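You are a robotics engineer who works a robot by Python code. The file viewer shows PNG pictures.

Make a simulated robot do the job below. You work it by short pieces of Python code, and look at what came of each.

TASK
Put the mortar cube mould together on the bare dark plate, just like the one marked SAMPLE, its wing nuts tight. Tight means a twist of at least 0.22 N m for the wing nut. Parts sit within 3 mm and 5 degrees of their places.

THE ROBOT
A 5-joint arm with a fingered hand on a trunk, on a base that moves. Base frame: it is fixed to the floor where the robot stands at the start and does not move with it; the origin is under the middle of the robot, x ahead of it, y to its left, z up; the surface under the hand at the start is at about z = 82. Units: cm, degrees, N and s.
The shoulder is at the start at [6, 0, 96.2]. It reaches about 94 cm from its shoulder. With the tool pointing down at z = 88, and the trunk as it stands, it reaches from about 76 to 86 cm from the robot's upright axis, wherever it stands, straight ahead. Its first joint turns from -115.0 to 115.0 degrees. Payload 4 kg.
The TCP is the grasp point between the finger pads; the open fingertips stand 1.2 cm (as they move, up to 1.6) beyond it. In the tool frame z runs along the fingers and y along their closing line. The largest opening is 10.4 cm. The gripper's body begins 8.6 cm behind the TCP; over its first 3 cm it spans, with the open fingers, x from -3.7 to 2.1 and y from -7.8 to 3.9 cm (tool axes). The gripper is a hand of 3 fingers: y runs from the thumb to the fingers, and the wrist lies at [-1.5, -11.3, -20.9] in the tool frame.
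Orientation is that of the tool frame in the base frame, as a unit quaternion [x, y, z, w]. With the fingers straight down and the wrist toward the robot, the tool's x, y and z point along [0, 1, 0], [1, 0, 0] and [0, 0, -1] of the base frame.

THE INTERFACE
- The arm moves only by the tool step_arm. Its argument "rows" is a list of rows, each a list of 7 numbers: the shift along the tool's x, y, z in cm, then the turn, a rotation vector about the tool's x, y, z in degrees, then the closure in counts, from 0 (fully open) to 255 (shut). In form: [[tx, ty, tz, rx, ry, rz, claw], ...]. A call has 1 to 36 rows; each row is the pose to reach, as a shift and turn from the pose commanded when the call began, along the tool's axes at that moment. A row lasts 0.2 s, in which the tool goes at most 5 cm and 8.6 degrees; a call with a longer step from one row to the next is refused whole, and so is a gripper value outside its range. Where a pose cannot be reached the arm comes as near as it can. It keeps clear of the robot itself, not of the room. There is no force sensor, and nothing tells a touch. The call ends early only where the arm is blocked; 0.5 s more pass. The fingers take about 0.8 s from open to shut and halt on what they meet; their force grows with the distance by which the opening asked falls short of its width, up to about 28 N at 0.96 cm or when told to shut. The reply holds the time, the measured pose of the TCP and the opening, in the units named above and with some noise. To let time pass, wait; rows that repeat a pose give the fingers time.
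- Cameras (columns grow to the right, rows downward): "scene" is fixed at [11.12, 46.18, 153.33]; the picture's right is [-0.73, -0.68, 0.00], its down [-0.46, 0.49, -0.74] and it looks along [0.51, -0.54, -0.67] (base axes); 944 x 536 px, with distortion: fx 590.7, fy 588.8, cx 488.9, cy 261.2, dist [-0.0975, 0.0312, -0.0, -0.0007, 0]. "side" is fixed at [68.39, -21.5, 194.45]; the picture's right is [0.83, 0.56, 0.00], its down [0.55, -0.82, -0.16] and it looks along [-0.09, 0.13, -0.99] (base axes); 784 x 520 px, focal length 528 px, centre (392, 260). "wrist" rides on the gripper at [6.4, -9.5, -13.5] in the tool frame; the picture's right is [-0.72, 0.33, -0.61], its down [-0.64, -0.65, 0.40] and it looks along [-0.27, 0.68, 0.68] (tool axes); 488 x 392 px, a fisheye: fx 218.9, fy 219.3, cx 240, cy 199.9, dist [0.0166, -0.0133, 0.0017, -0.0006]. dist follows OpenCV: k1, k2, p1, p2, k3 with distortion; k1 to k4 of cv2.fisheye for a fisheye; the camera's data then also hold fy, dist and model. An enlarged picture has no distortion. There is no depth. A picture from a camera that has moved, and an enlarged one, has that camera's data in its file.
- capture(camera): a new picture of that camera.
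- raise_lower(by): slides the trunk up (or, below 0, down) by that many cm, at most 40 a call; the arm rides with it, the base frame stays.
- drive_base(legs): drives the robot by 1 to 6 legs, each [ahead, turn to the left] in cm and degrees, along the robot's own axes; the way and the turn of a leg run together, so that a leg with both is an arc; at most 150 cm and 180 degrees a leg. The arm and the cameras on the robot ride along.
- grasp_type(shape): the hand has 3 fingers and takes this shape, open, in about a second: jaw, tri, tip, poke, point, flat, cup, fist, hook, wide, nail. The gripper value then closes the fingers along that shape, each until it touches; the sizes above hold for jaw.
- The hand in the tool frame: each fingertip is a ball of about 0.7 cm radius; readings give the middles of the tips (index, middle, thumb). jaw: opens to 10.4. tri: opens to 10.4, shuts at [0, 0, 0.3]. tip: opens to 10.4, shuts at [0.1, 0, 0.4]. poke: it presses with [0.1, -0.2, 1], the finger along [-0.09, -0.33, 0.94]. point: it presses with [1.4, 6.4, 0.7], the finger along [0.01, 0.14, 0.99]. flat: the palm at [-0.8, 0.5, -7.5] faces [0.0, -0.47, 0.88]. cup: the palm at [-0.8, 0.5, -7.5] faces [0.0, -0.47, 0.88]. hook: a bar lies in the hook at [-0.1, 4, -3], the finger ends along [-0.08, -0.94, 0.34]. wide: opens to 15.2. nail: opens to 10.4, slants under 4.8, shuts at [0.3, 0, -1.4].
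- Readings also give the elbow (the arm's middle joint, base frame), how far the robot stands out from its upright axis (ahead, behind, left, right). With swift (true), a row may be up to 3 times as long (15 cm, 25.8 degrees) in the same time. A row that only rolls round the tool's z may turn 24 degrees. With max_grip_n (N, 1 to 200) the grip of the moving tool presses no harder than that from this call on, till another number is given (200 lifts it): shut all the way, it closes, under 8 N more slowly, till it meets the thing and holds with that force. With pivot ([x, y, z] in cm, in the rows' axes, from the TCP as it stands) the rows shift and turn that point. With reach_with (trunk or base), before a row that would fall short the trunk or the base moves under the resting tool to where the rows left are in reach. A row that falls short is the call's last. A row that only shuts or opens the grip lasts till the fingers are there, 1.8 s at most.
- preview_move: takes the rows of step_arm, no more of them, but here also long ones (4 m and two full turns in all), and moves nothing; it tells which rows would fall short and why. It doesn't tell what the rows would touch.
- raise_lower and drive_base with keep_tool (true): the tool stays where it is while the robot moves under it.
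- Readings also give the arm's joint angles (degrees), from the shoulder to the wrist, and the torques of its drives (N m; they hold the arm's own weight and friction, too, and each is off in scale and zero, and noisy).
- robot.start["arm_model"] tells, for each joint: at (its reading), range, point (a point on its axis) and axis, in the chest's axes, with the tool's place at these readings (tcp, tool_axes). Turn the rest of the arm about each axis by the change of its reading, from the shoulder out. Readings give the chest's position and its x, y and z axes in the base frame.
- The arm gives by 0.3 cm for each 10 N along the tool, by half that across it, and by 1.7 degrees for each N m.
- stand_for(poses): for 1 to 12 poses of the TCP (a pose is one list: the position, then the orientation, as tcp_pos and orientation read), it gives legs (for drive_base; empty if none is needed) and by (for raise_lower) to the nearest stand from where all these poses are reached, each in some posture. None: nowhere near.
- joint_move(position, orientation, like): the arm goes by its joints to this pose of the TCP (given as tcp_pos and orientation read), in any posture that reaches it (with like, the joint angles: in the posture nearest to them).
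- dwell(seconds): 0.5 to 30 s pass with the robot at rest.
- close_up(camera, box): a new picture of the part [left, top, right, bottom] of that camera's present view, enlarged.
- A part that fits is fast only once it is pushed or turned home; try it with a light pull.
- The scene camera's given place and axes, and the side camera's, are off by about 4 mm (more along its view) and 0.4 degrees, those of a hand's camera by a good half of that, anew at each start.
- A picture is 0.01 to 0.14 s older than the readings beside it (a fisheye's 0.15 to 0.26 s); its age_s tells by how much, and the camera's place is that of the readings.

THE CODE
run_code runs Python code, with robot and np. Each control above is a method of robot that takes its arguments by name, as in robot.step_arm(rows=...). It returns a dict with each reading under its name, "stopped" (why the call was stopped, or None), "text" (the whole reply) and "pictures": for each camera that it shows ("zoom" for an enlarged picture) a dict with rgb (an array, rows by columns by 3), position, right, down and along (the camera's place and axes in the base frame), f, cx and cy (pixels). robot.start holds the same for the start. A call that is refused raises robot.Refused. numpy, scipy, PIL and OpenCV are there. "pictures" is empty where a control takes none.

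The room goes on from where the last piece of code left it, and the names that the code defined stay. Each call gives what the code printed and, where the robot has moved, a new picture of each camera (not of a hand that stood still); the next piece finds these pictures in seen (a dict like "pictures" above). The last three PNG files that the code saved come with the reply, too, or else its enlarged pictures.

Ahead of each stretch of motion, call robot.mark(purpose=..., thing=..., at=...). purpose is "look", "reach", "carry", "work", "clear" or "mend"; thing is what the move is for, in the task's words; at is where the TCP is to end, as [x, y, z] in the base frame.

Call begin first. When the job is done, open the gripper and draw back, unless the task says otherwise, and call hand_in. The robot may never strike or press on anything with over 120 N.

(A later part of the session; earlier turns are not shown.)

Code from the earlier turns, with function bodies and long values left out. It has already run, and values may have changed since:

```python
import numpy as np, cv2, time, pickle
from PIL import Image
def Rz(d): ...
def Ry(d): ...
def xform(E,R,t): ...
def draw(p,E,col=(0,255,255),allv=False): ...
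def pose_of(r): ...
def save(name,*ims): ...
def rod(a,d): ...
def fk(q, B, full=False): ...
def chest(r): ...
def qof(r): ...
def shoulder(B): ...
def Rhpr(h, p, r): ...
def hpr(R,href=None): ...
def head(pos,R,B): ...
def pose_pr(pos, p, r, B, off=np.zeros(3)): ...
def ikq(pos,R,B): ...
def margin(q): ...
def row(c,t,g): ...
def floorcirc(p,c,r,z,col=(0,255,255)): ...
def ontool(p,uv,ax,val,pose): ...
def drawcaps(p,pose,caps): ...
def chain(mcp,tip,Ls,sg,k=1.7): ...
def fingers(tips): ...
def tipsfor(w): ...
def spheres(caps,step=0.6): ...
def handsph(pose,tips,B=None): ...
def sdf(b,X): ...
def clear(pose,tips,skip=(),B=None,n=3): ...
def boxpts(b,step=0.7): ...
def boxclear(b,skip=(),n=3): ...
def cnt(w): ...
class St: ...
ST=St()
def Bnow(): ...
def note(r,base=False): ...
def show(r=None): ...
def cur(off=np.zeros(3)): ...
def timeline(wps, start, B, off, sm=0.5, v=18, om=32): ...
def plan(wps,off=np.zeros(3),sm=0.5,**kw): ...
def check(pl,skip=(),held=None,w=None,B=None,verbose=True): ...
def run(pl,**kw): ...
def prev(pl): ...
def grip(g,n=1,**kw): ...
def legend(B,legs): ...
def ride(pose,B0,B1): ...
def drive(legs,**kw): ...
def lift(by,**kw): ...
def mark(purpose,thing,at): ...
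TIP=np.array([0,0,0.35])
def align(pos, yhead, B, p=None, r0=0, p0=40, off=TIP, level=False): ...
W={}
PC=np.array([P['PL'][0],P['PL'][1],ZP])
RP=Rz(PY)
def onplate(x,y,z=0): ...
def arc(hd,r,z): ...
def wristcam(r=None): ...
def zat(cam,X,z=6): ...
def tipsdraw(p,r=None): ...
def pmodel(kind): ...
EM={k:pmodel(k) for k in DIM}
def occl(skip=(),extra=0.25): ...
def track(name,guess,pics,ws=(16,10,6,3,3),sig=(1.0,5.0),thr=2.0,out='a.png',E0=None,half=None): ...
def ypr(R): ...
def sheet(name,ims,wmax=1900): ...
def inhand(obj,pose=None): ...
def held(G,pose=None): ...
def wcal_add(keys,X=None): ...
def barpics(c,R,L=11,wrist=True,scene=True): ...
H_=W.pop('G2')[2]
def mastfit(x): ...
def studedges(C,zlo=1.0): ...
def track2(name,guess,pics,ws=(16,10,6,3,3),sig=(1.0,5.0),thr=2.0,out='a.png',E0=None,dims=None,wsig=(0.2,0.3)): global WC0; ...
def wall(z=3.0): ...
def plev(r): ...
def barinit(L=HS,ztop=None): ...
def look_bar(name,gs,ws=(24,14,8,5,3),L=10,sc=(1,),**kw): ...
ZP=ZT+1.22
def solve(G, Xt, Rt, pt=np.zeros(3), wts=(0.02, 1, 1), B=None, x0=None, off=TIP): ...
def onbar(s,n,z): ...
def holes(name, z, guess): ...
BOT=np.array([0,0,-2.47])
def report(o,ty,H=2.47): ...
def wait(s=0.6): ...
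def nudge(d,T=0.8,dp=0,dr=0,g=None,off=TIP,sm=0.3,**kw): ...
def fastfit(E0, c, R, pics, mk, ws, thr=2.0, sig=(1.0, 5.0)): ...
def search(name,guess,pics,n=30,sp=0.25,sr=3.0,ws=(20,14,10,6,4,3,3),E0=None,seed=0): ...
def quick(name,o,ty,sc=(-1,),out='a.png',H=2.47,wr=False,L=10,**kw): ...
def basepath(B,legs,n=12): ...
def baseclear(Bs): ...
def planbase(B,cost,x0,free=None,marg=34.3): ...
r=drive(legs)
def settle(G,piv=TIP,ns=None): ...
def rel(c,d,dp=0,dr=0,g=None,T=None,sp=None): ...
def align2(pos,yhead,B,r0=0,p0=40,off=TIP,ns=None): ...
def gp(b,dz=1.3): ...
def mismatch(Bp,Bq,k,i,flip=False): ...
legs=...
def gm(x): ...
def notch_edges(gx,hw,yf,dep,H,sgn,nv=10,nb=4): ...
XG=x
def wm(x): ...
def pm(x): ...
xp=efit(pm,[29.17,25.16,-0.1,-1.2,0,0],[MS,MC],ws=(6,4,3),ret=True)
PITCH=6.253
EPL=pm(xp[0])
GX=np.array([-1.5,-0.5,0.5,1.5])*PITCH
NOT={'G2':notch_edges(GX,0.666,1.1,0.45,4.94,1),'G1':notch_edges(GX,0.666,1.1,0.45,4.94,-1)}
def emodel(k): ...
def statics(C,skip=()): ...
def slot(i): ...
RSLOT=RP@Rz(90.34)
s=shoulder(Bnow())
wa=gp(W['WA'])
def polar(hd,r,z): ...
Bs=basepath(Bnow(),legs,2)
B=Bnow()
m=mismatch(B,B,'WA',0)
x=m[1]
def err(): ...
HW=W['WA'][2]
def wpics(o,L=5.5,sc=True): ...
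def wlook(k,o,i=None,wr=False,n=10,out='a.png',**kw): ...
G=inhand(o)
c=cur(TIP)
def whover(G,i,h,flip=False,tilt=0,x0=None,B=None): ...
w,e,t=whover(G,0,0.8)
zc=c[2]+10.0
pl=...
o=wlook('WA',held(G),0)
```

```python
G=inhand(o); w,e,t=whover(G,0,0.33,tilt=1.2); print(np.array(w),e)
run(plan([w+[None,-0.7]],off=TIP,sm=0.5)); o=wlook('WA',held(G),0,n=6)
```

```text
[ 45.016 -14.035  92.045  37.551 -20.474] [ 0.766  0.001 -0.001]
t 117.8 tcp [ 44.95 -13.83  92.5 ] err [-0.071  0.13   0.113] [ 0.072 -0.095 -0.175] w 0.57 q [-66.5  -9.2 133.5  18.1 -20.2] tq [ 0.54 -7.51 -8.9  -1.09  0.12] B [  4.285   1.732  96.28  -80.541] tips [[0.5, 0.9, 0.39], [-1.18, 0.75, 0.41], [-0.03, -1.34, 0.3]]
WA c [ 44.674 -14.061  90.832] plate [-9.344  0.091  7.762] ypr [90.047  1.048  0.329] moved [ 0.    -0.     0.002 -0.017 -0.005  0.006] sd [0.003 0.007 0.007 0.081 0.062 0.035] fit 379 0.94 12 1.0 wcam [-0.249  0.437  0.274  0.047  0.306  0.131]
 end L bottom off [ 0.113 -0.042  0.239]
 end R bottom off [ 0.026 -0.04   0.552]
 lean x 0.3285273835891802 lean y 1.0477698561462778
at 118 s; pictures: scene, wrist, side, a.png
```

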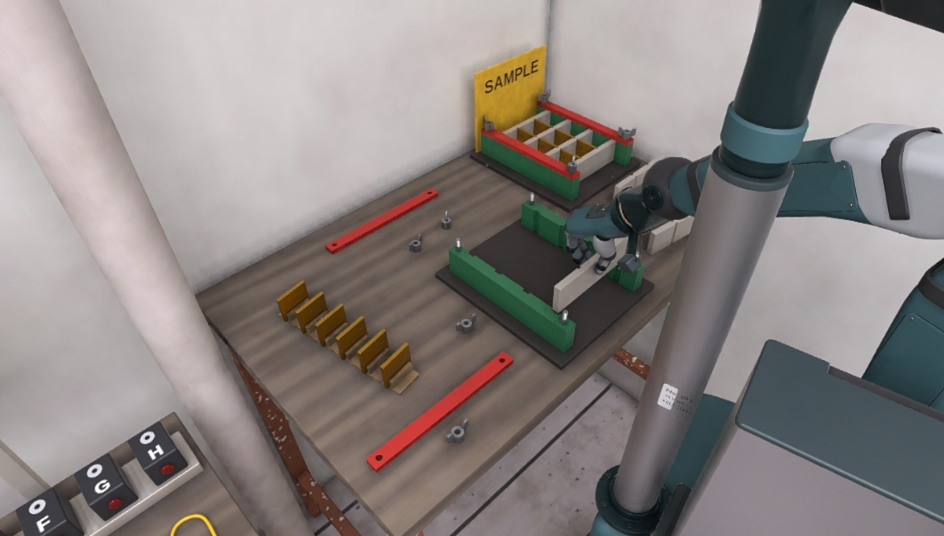

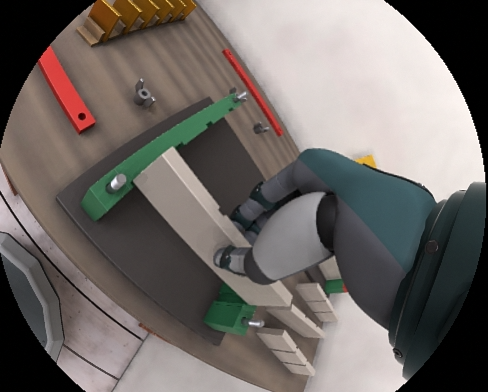

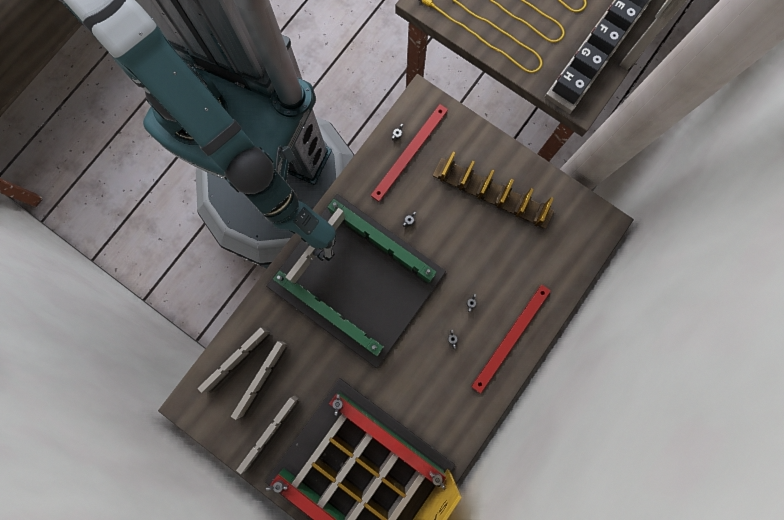

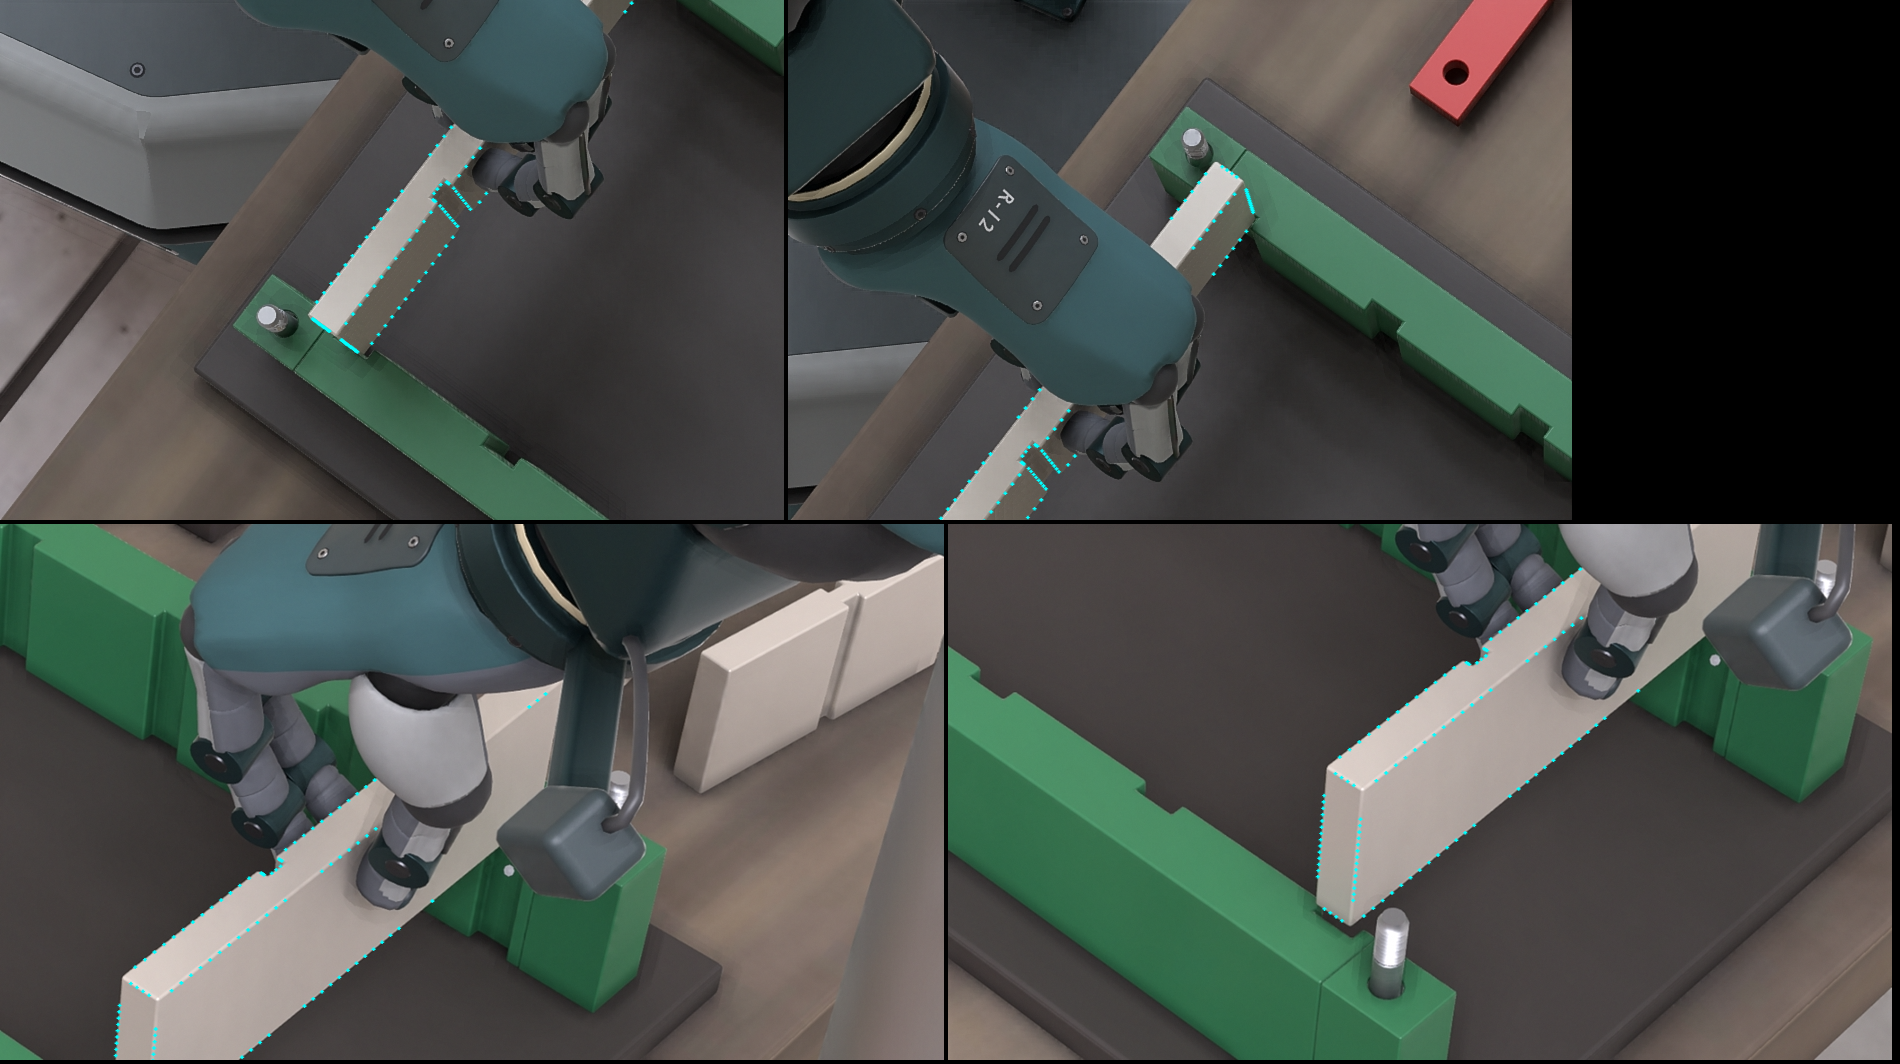

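```python
G=inhand(o); nudge([[-0.08,0.02,-0.1],[-0.08,0.02,-0.95]],[0.3,0.8]); o=wlook('WA',held(G),0,n=8)
```

```text
t 119.4 tcp [ 44.92 -13.86  91.62] err [-0.022  0.077  0.183] [ 0.226  0.23  -0.216] w 0.57 q [-66.5  -8.3 134.2  17.  -20.2] tq [ 0.22 -7.44 -8.52 -1.04  0.07] B [  4.286   1.731  96.28  -80.54 ] tips [[0.5, 0.9, 0.39], [-1.18, 0.75, 0.41], [-0.03, -1.34, 0.3]]
WA c [ 44.569 -14.012  89.913] plate [-9.451  0.136  6.843] ypr [90.098  1.183  0.529] moved [ 0.     0.002 -0.002  0.04  -0.025  0.002] sd [0.003 0.007 0.007 0.086 0.066 0.033] fit 363 0.93 12 1.0 wcam [-0.249  0.437  0.274  0.047  0.306  0.131]
 end L bottom off [-0.01  -0.004 -0.7  ]
 end R bottom off [-0.082 -0.    -0.347]
 lean x 0.526906582704192 lean y 1.1837962728584936
at 119 s; pictures: scene, wrist, side, a.png
```

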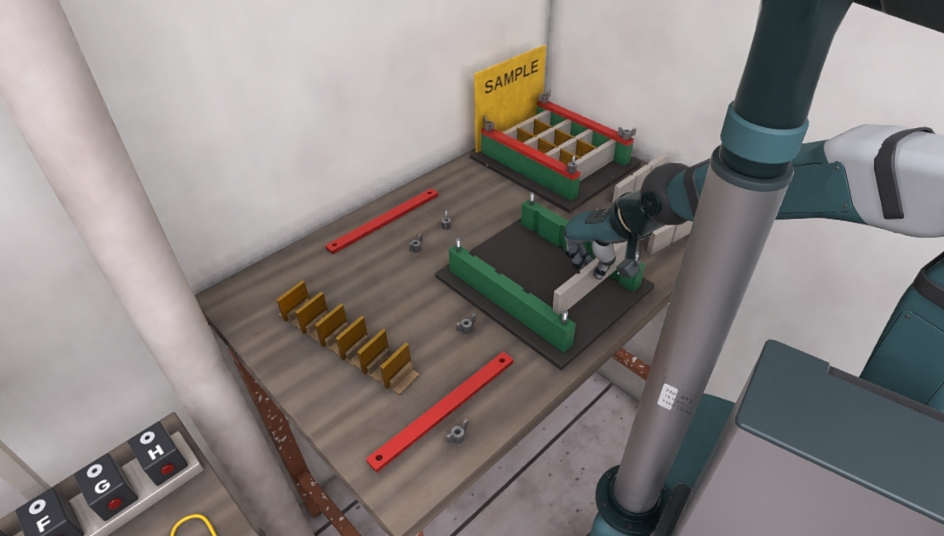

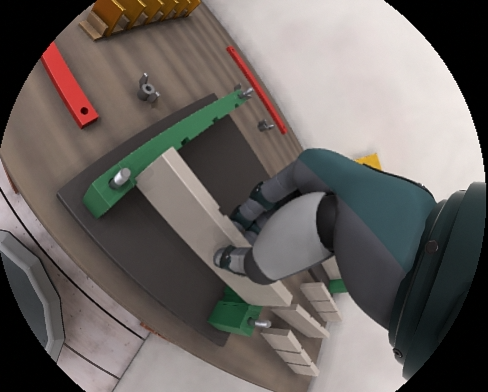

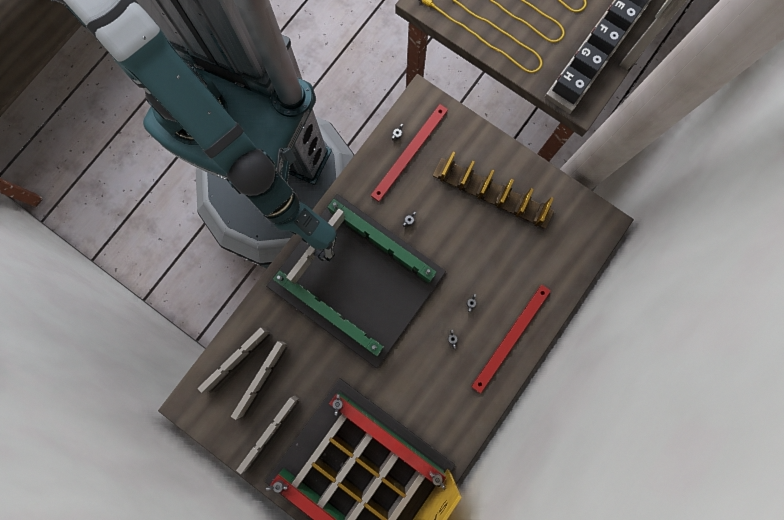

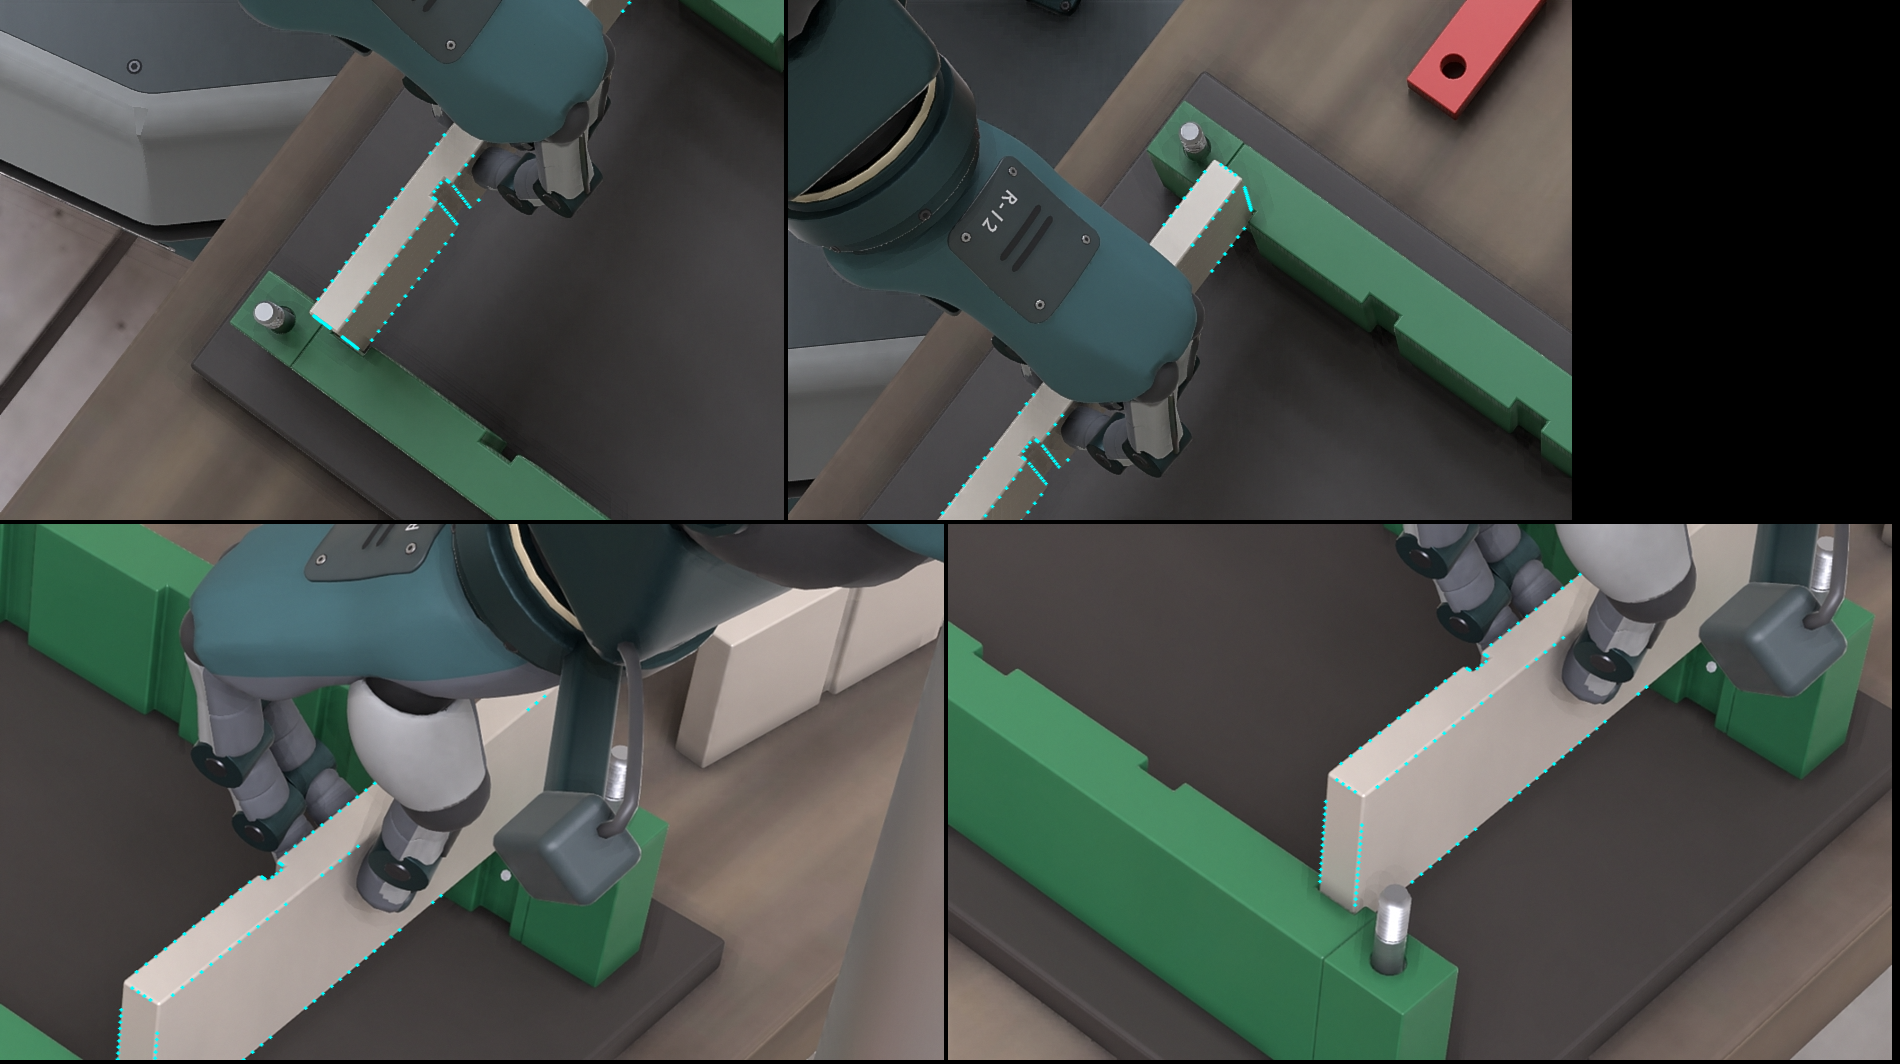

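```python
def wseat(k,o,i,flip=False,nxt=None):
    G=inhand(o); c=cur(TIP); w,e,t=whover(G,i,-4.94,flip=flip); w1=list(np.array(w)+[0,0,3.0,0,0]); print(np.array(w)-c,e)
    pl=plan([w1+[None,-0.6],list(np.array(w)+[0,0,0.5,0,0])+[None,-0.7],list(np.array(w)+[0,0,-0.08,0,0])+[None,-0.4]],off=TIP,sm=0.4); check(pl,w=1.0); run(pl,max_grip_n=9)
    return wlook(k,held(G),i,n=6)
o=wseat('WA',o,0)
```

```text
[ 0.422 -0.086 -4.476 -6.098 -0.158] [ 6.514  0.012 -0.007]
rows 11 joint margin 10.0 q_end [-66.532  -0.079 132.708  15.923 -20.633] hand [(2.44, 'plate', 10), (3.66, 'table', 10), (5.68, 'G1', 10), (6.49, 'G2', 6), (7.81, 'sNL', 1)] held []
t 121.9 tcp [ 45.26 -13.98  87.03] err [-0.139  0.051  0.15 ] [ 0.155  0.383 -0.161] w 0.55 q [-66.5  -0.2 132.3  16.9 -20.3] tq [ 0.02 -8.   -8.   -1.25  0.08] B [  4.28    1.74   96.271 -80.539] tips [[0.54, 0.78, 0.2], [-1.12, 0.68, 0.3], [-0.01, -1.57, 0.42]]
WA c [ 44.665 -14.069  85.52 ] plate [-9.353  0.084  2.45 ] ypr [90.298  0.022 -0.033] moved [-0.     0.002 -0.001  0.03  -0.013 -0.004] sd [0.003 0.007 0.008 0.077 0.069 0.036] fit 288 0.97 12 1.0 wcam [-0.249  0.437  0.274  0.047  0.306  0.131]
 end L bottom off [ 0.082 -0.004 -4.92 ]
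 end R bottom off [ 0.07  -0.004 -4.914]
 lean x -0.03306899678275519 lean y 0.022007297743284717
at 122 s; pictures: scene, wrist, side, a.png
```

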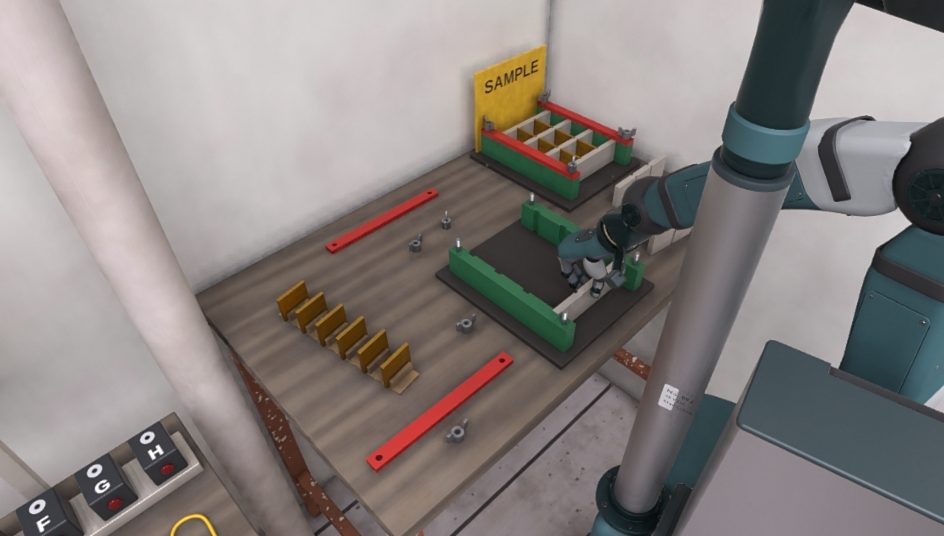

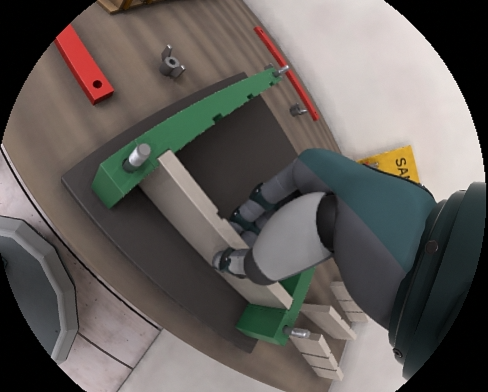

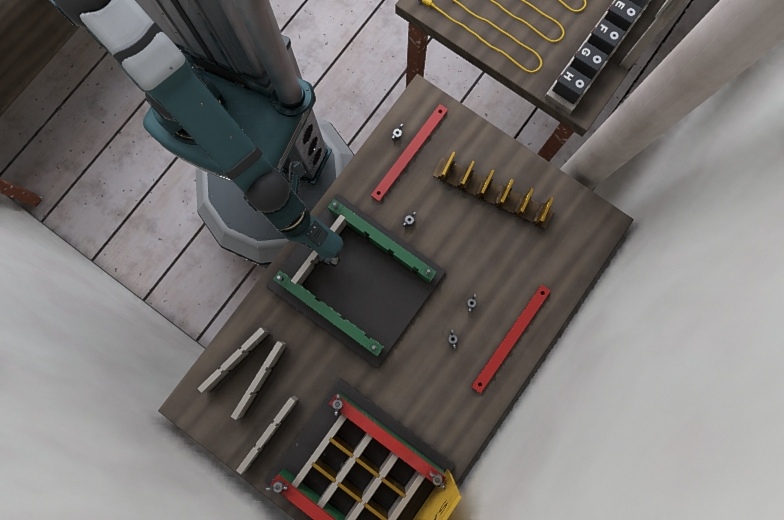

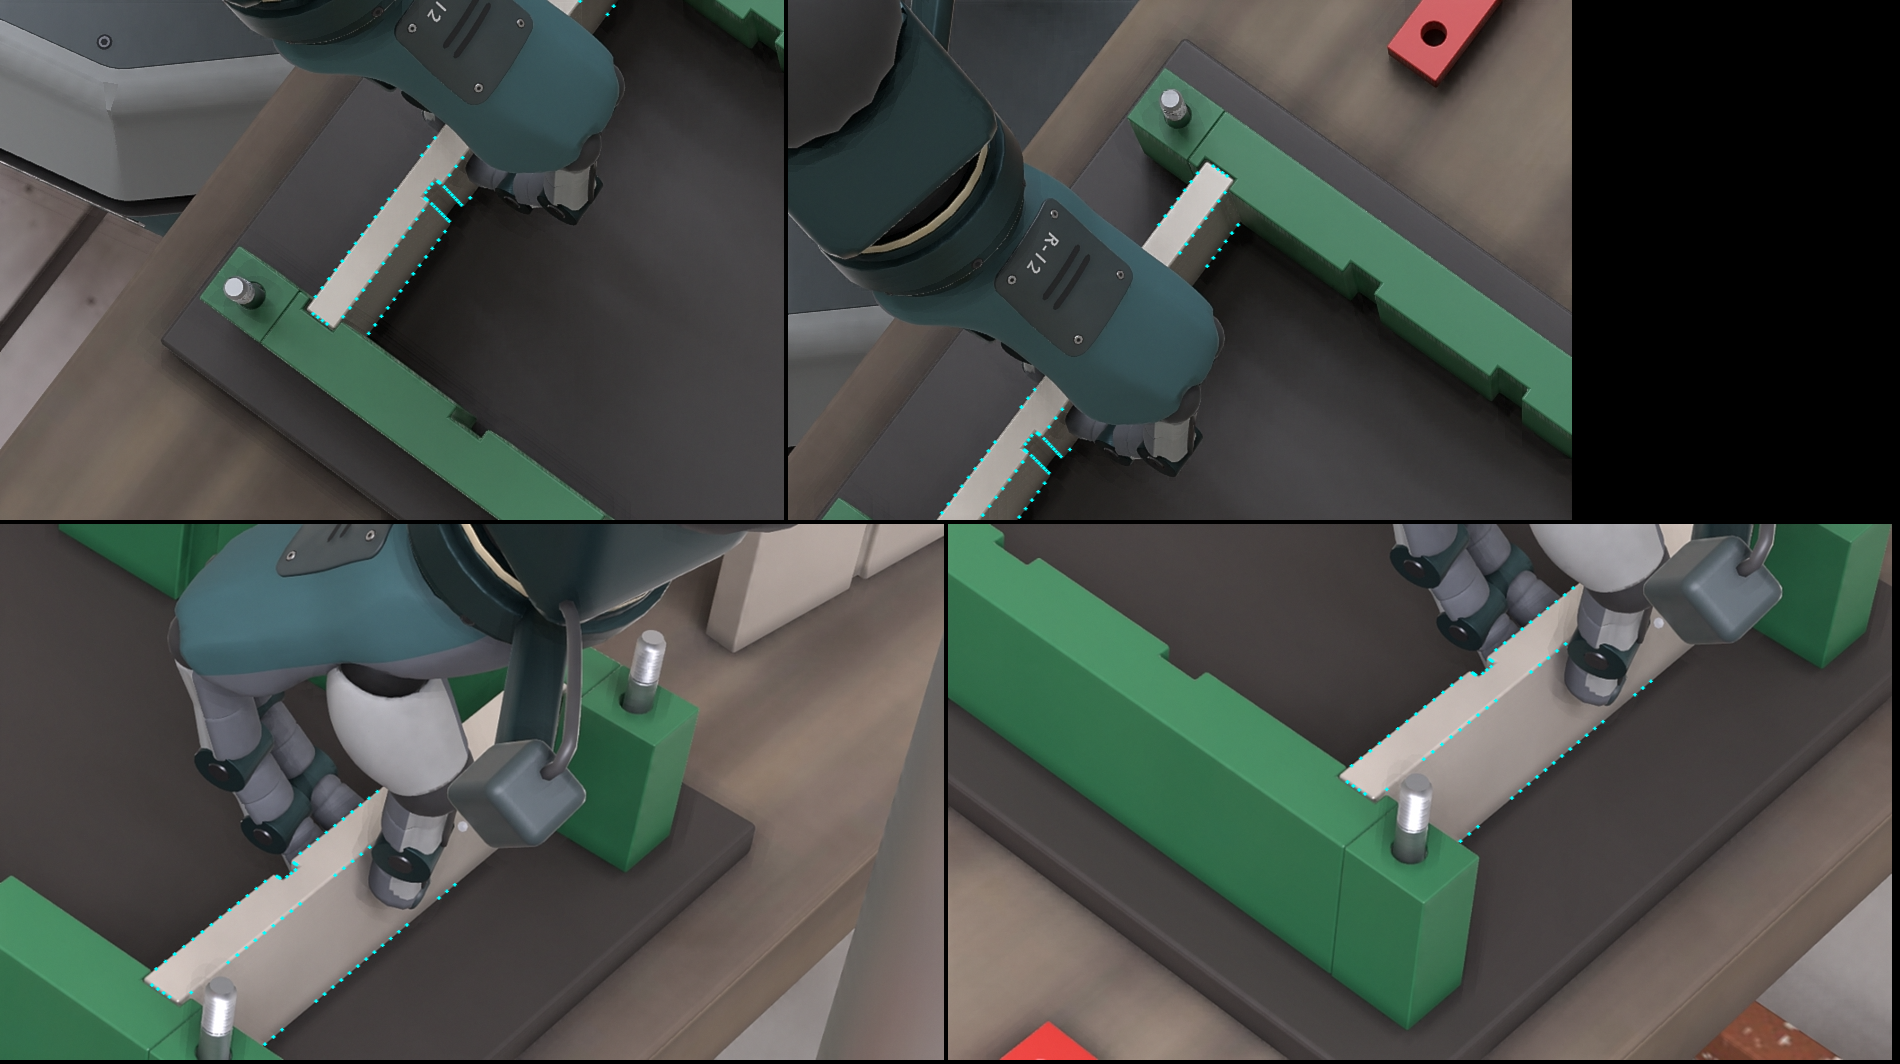

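```python
c=cur(TIP); nudge([[-0.6,0,0]],0.4)
o=wlook('WA',o,0,n=3,out=None); W['WA']=(o[0],o[1],HW)
B=Bnow()
for dz in(0,10,16,22):
    Bp=legend(B,[[27.5,0]])+[0,0,dz,0]; th=ypr(W['WB'][1])[0]-90
    x,t=align2(gp(W['WB']),th+180,Bp,r0=160,p0=-40); print(dz,Bp,x,ikq(*t,Bp),ikq(t[0]+[0,0,12],t[1],Bp),clear(t,tipsfor(3.0),B=Bp))
G=inhand(W['WB'],t)
for s_ in(-30,-35,-38,-40,-45):
    Bq=legend(Bp,[[s_,0]]); w,e,t2=solve(G,slot(3),RSLOT@Rz(180),B=Bq,x0=[40,-15],wts=(0.3,0.3,1)); print(s_,Bq,np.array(w),e,ikq(*t2,Bq))
```

```text
t 123.0 tcp [ 44.99 -14.02  87.14] err [ 0.19  -0.013  0.26 ] [-0.084  0.119 -0.114] w 0.54 q [-66.3  -1.  133.1  16.5 -20.5] tq [ 1.77 -7.62 -4.51  0.33 -0.05] B [  4.27    1.752  96.259 -80.538] tips [[0.51, 0.97, 0.34], [-1.07, 0.81, 0.37], [-0.13, -1.27, 0.32]]
WA c [ 44.58  -14.117  85.516] plate [-9.436  0.032  2.446] ypr [90.281  0.07  -0.043] moved [ 0.     0.     0.     0.001 -0.002  0.   ] sd [0.003 0.008 0.008 0.084 0.073 0.037] fit 289 0.98 12 1.0 wcam [-0.249  0.437  0.274  0.047  0.306  0.131]
 end L bottom off [ 0.002 -0.058 -4.932]
 end R bottom off [-0.016 -0.058 -4.911]
 lean x -0.04349019092100922 lean y 0.06970501723795332
0 [  8.791 -25.374  96.259 -80.538] [-40.883 152.072] [-64.039  33.779  89.153  97.956 152.072] [-64.039  26.969  79.653 114.265 152.072] [(0.86, 'WB'), (1.41, 'WC'), (2.83, 'table')]
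10 [  8.791 -25.374 106.259 -80.538] [-40.883 152.072] [-64.039  43.071  91.553  86.264 152.072] [-64.039  32.284  88.089 100.515 152.072] [(0.86, 'WB'), (1.41, 'WC'), (2.83, 'table')]
16 [  8.791 -25.374 112.259 -80.538] [-40.883 152.072] [-64.039  49.887  90.687  80.314 152.072] [-64.039  37.15   90.693  93.045 152.072] [(0.86, 'WB'), (1.41, 'WC'), (2.83, 'table')]
22 [  8.791 -25.374 118.259 -80.538] [-40.883 152.072] [-64.039  57.452  88.076  75.36  152.072] [-64.039  43.071  91.553  86.264 152.072] [(0.86, 'WB'), (1.41, 'WC'), (2.83, 'table')]
-30 [  3.859   4.218 118.259 -80.538] [ 63.306 -14.982  86.788  40.108 -17.564] [1.03  6.706 0.466] [-67.448  49.476 103.461 -13.04  -17.564]
-35 [  3.037   9.15  118.259 -80.538] [ 63.312 -14.911  86.795  40.658 -22.371] [0.864 3.547 0.256] [-63.556  51.381  99.146 -11.181 -22.371]
-38 [  2.544  12.109 118.259 -80.538] [ 63.321 -14.871  86.797  40.825 -25.127] [0.526 1.772 0.13 ] [-61.34   52.756  95.987  -9.563 -25.127]
-40 [  2.215  14.082 118.259 -80.538] [ 63.329 -14.846  86.797  40.875 -26.905] [0.216 0.65  0.049] [-59.913  53.779  93.632  -8.281 -26.905]
-45 [  1.393  19.014 118.259 -80.538] [ 63.354 -14.788  86.796  40.809 -31.132] [-0.805 -1.919 -0.148] [-56.519  56.761  86.812  -4.377 -31.132]
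at 123 s; pictures: scene, wrist, side, 384_zoom.png, 385_zoom.png, 386_zoom.png
```

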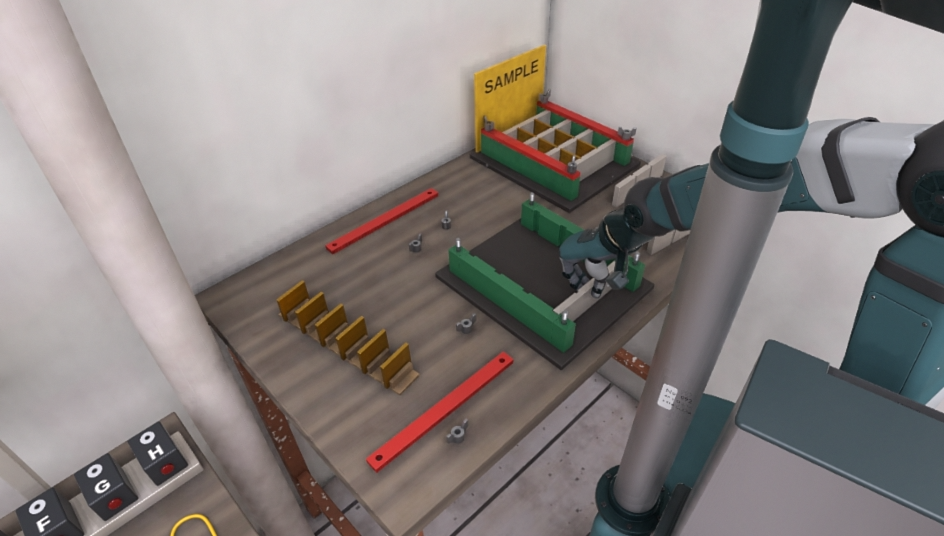

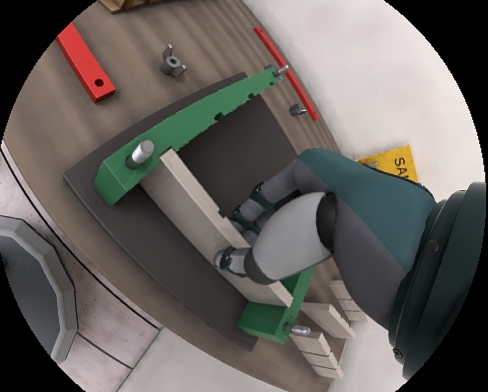

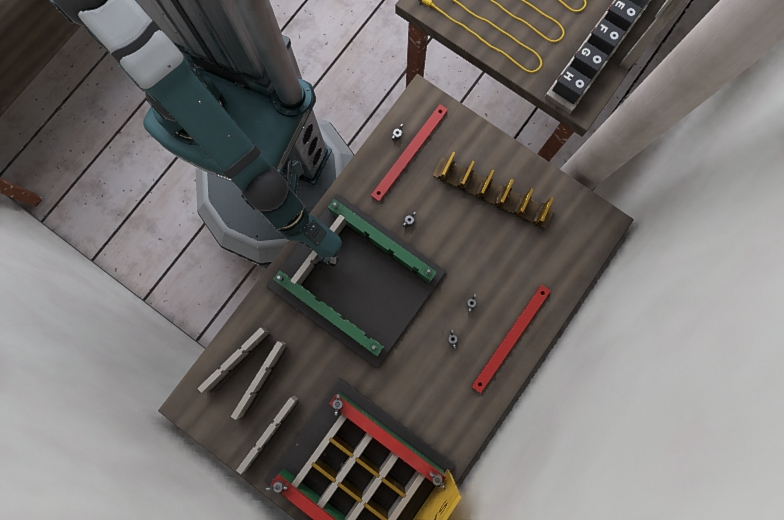

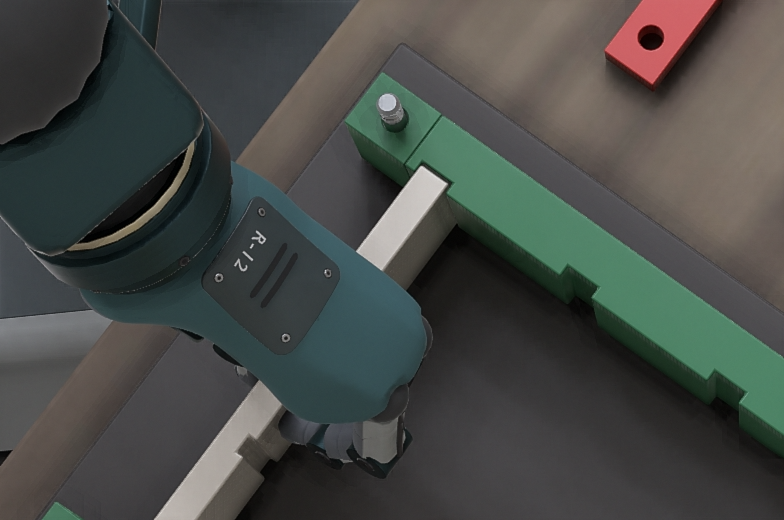

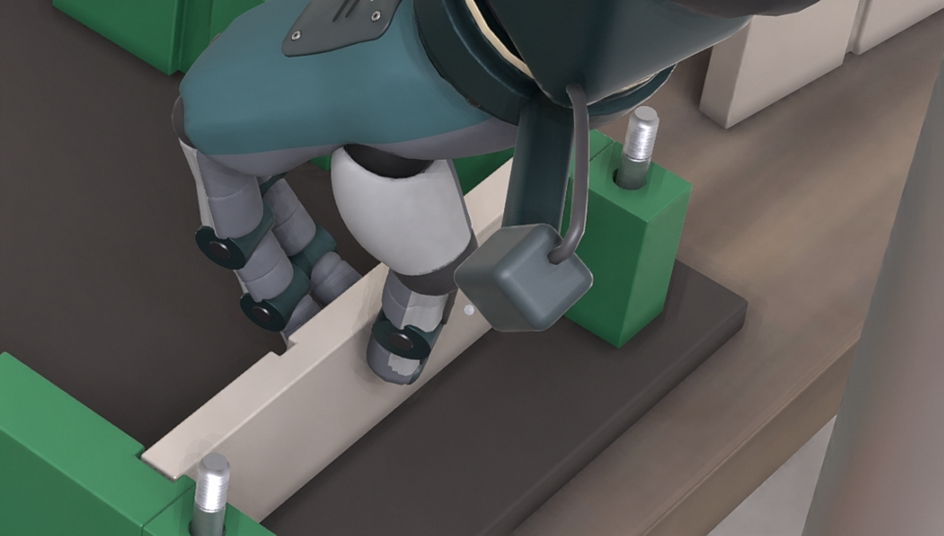

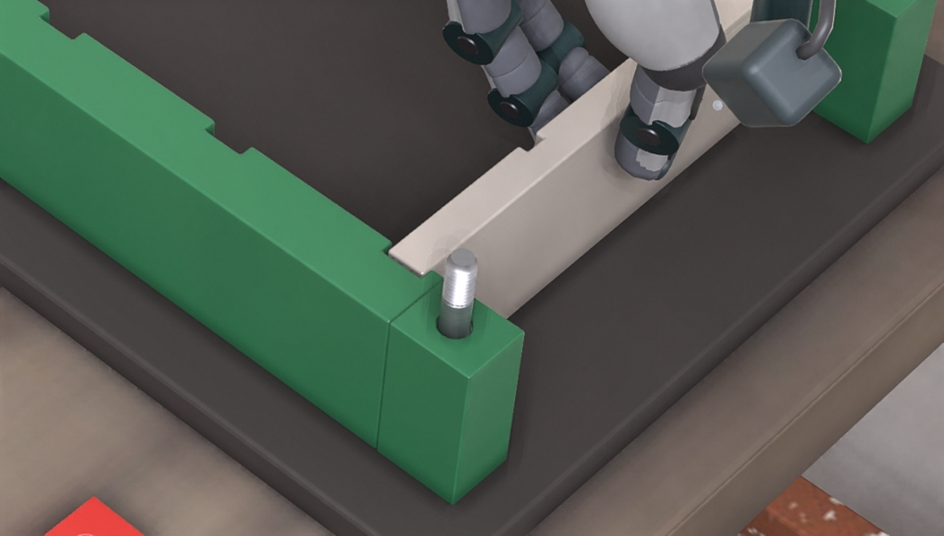

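```python
import inspect,types
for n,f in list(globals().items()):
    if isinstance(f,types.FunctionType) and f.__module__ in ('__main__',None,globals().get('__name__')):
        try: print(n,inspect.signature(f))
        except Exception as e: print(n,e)
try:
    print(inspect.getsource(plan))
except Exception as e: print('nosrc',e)
print(W.keys()); print(W['WB']); print(cur(TIP)); print(Bnow())
print(ST['last']['text'])
```

```text
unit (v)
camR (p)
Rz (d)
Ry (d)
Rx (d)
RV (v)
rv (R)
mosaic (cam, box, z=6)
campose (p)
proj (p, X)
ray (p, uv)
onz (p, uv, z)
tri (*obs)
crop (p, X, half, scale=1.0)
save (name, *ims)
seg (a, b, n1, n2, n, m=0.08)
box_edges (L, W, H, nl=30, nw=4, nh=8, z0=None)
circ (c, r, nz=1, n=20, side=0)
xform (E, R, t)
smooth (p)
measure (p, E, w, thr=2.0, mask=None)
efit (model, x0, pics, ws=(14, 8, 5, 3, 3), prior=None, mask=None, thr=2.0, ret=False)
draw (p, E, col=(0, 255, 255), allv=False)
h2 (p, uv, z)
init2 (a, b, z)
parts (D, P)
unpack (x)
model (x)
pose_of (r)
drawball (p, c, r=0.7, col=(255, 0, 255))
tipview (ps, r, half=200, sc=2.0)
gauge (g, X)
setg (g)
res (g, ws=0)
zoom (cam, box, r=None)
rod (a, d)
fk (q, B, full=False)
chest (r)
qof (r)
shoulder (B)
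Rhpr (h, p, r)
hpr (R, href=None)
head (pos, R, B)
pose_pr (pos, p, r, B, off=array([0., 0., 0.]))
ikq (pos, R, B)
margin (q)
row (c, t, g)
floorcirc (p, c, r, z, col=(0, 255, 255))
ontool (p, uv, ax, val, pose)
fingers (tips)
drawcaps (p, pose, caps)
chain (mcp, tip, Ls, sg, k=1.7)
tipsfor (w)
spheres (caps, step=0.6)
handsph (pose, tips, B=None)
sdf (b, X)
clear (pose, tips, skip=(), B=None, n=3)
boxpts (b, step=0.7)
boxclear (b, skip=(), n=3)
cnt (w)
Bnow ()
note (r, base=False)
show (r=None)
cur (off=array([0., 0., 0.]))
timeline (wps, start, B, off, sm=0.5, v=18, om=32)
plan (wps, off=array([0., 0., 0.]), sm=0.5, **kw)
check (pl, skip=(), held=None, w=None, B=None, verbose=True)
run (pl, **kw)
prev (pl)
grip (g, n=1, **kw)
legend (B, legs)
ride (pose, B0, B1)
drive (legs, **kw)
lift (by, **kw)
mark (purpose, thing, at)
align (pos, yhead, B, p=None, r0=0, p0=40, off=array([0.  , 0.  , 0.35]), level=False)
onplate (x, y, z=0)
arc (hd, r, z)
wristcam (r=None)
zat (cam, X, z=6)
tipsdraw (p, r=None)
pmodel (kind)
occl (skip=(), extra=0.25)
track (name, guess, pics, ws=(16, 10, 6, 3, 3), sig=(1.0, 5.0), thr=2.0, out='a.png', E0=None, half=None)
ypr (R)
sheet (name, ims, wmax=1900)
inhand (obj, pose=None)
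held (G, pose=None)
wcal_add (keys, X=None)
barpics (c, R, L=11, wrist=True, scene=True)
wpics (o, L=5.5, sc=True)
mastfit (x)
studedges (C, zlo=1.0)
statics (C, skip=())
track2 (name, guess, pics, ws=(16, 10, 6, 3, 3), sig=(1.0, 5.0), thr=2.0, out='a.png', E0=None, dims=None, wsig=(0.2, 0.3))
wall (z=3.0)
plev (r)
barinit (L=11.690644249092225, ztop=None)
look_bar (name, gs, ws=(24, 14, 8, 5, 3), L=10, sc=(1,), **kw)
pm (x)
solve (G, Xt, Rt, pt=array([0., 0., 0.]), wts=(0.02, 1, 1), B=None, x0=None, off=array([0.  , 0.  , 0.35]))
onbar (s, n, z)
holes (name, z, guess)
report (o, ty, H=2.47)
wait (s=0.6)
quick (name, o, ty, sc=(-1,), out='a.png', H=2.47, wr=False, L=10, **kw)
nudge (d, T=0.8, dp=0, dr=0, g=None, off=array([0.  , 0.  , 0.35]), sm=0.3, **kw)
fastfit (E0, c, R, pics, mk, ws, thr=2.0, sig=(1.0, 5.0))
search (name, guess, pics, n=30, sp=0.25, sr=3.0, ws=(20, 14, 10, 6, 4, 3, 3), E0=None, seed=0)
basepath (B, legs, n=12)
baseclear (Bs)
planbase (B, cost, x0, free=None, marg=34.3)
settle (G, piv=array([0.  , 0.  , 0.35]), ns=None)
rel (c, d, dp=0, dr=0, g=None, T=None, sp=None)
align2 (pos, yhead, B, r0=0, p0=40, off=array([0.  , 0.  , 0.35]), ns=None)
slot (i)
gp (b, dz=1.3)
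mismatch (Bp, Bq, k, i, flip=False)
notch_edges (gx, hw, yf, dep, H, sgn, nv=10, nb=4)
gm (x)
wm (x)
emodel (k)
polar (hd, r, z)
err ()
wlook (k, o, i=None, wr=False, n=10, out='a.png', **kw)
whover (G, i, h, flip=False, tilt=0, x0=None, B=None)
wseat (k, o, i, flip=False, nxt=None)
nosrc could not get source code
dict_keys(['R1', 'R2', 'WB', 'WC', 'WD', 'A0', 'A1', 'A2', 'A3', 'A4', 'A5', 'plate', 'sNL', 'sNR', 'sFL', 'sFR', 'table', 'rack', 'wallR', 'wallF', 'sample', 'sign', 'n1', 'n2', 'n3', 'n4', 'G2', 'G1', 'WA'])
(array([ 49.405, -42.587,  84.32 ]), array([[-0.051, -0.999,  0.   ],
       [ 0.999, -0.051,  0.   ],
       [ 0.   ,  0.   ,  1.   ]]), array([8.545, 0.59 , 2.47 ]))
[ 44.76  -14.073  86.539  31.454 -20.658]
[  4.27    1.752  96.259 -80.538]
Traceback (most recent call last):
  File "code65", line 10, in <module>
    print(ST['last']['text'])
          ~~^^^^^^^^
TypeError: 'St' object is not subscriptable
at 123 s; pictures: none, as the robot has not moved
```

```python
r=ST['last']; print(type(r), [a for a in dir(r) if not a.startswith('_')])
print(vars(r) if hasattr(r,'__dict__') else '')
print({k:(v if k!='last' else None) for k,v in ST.items()})
s=robot.capture(camera='scene'); t=robot.capture(camera='side')
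print(s.keys())
from PIL import Image
Image.fromarray(s['pictures']['scene']['rgb']).resize((1888,1072),Image.LANCZOS).save('s.png')
Image.fromarray(t['pictures']['side']['rgb']).resize((1568,1040),Image.LANCZOS).save('t.png')
for k,v in W.items(): print(k,np.round(v[0],2),np.round(np.degrees(np.arctan2(v[1][1,0],v[1][0,0])),1),np.round(v[2],2))
```

```text
Traceback (most recent call last):
  File "code66", line 1, in <module>
    r=ST['last']; print(type(r), [a for a in dir(r) if not a.startswith('_')])
      ~~^^^^^^^^
TypeError: 'St' object is not subscriptable
at 123 s; pictures: none, as the robot has not moved
```

```python
print(type(ST),[a for a in dir(ST) if not a.startswith('_')])
print(ST.cmd, ST.g)
print(ST.last['text'])
print(ST.last.keys())
s=robot.capture(camera='scene'); t=robot.capture(camera='side')
from PIL import Image
Image.fromarray(s['pictures']['scene']['rgb']).resize((1888,1072),Image.LANCZOS).save('s.png')
Image.fromarray(t['pictures']['side']['rgb']).resize((1568,1040),Image.LANCZOS).save('t.png')
for k,v in W.items(): print(k,np.round(v[0],2),np.round(np.degrees(np.arctan2(v[1][1,0],v[1][0,0])),1),np.round(v[2],2))
```

```text
<class 'St'> ['Bs', 'cmd', 'g', 'last', 'zs']
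(array([ 44.8  , -14.007,  86.88 ]), array([[-0.062,  0.992, -0.114],
       [ 0.981,  0.04 , -0.19 ],
       [-0.184, -0.123, -0.975]])) 255.0
time_s: 123.0
tcp_pos: [44.99, -14.02, 87.14]
orientation: [0.685, 0.72, -0.11, 0.024]
grip_width: 0.54
shape: jaw
fingertips: [[0.51, 0.97, 0.34], [-1.07, 0.81, 0.37], [-0.13, -1.27, 0.32]]
joint angles: [-66.3, -1.0, 0.0, 133.1, 0.0, 16.5, -20.5]
joint torques: [1.77, -7.62, 0.21, -4.51, 0.05, 0.33, -0.05]
elbow: [8.16, -4.87, 130.48]
joints allow a turn about the tool's z of: [0.0, 0.0]
trunk travel left (down, up): [-47.5, 51.5]
robot x, y, heading: [4.32, 1.87, -80.3]
stands out: [28.6, 28.6, 43.0, 32.6]
chest position: [4.19, 1.85, 96.16]
chest axes: [[0.1646, -0.9864, 0.0002], [0.9864, 0.1646, -0.0004], [0.0004, 0.0003, 1.0]]
dict_keys(['stopped', 'text', 'time_s', 'tcp_pos', 'orientation', 'grip_width', 'shape', 'fingertips', 'joint angles', 'joint torques', 'elbow', "joints allow a turn about the tool's z of", 'trunk travel left (down, up)', 'robot x, y, heading', 'stands out', 'chest position', 'chest axes', 'pictures'])
R1 [47.9  15.49 82.32] 87.6 [13.09  1.1   0.48]
R2 [88.08 -6.83 82.32] 87.6 [13.09  1.1   0.48]
WB [ 49.41 -42.59  84.32] 92.9 [8.54 0.59 2.47]
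WC [ 42.79 -42.22  84.32] 78.5 [8.54 0.59 2.47]
WD [ 57.11 -50.24  84.32] 87.4 [8.54 0.59 2.47]
A0 [57.   16.38 84.92] 97.5 [2.75 0.3  2.47]
A1 [61.5  16.95 84.92] 97.6 [2.75 0.3  2.47]
A2 [66.   17.53 84.92] 97.5 [2.75 0.3  2.47]
A3 [70.49 18.11 84.92] 97.5 [2.75 0.3  2.47]
A4 [74.99 18.69 84.92] 97.5 [2.75 0.3  2.47]
A5 [79.49 19.27 84.92] 97.4 [2.75 0.3  2.47]
plate [ 54.01 -14.54  82.46] -2.3 [14.59 12.58  0.61]
sNL [42.71 -4.79 86.64] -2.3 [0.4  0.4  3.81]
sNR [ 41.95 -23.33  86.64] -2.3 [0.4  0.4  3.81]
sFL [66.07 -5.75 86.64] -2.3 [0.4  0.4  3.81]
sFR [ 65.31 -24.28  86.64] -2.3 [0.4  0.4  3.81]
table [ 66.1  -15.    79.85] -2.3 [29.1 46.2  2. ]
rack [68.25 17.82 82.85] 7.5 [13.5  2.4  1. ]
wallR [ 30.  -70.5 100. ] 0.0 [100.  10. 100.]
wallF [110   0 100] 0.0 [ 10. 100. 100.]
sample [ 77.   -46.5   87.15] -2.3 [14.6 12.6  5.3]
sign [ 91.5  -46.    92.85] -2.3 [ 1.5 12.  11. ]
n1 [43.29 17.46 83.2 ] 0.0 [1.6  1.9  1.35]
n2 [56.42  2.42 83.2 ] 0.0 [1.6  1.9  1.35]
n3 [77.18 -5.37 83.2 ] 0.0 [1.6  1.9  1.35]
n4 [ 77.87 -13.9   83.2 ] 0.0 [1.6  1.9  1.35]
G2 [ 53.63 -23.74  85.5 ] -2.4 [13.09  1.1   2.47]
G1 [54.29 -5.15 85.5 ] -2.4 [13.09  1.1   2.47]
WA [ 44.58 -14.12  85.52] 87.9 [8.54 0.59 2.47]
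at 123 s; pictures: s.png, t.png
```

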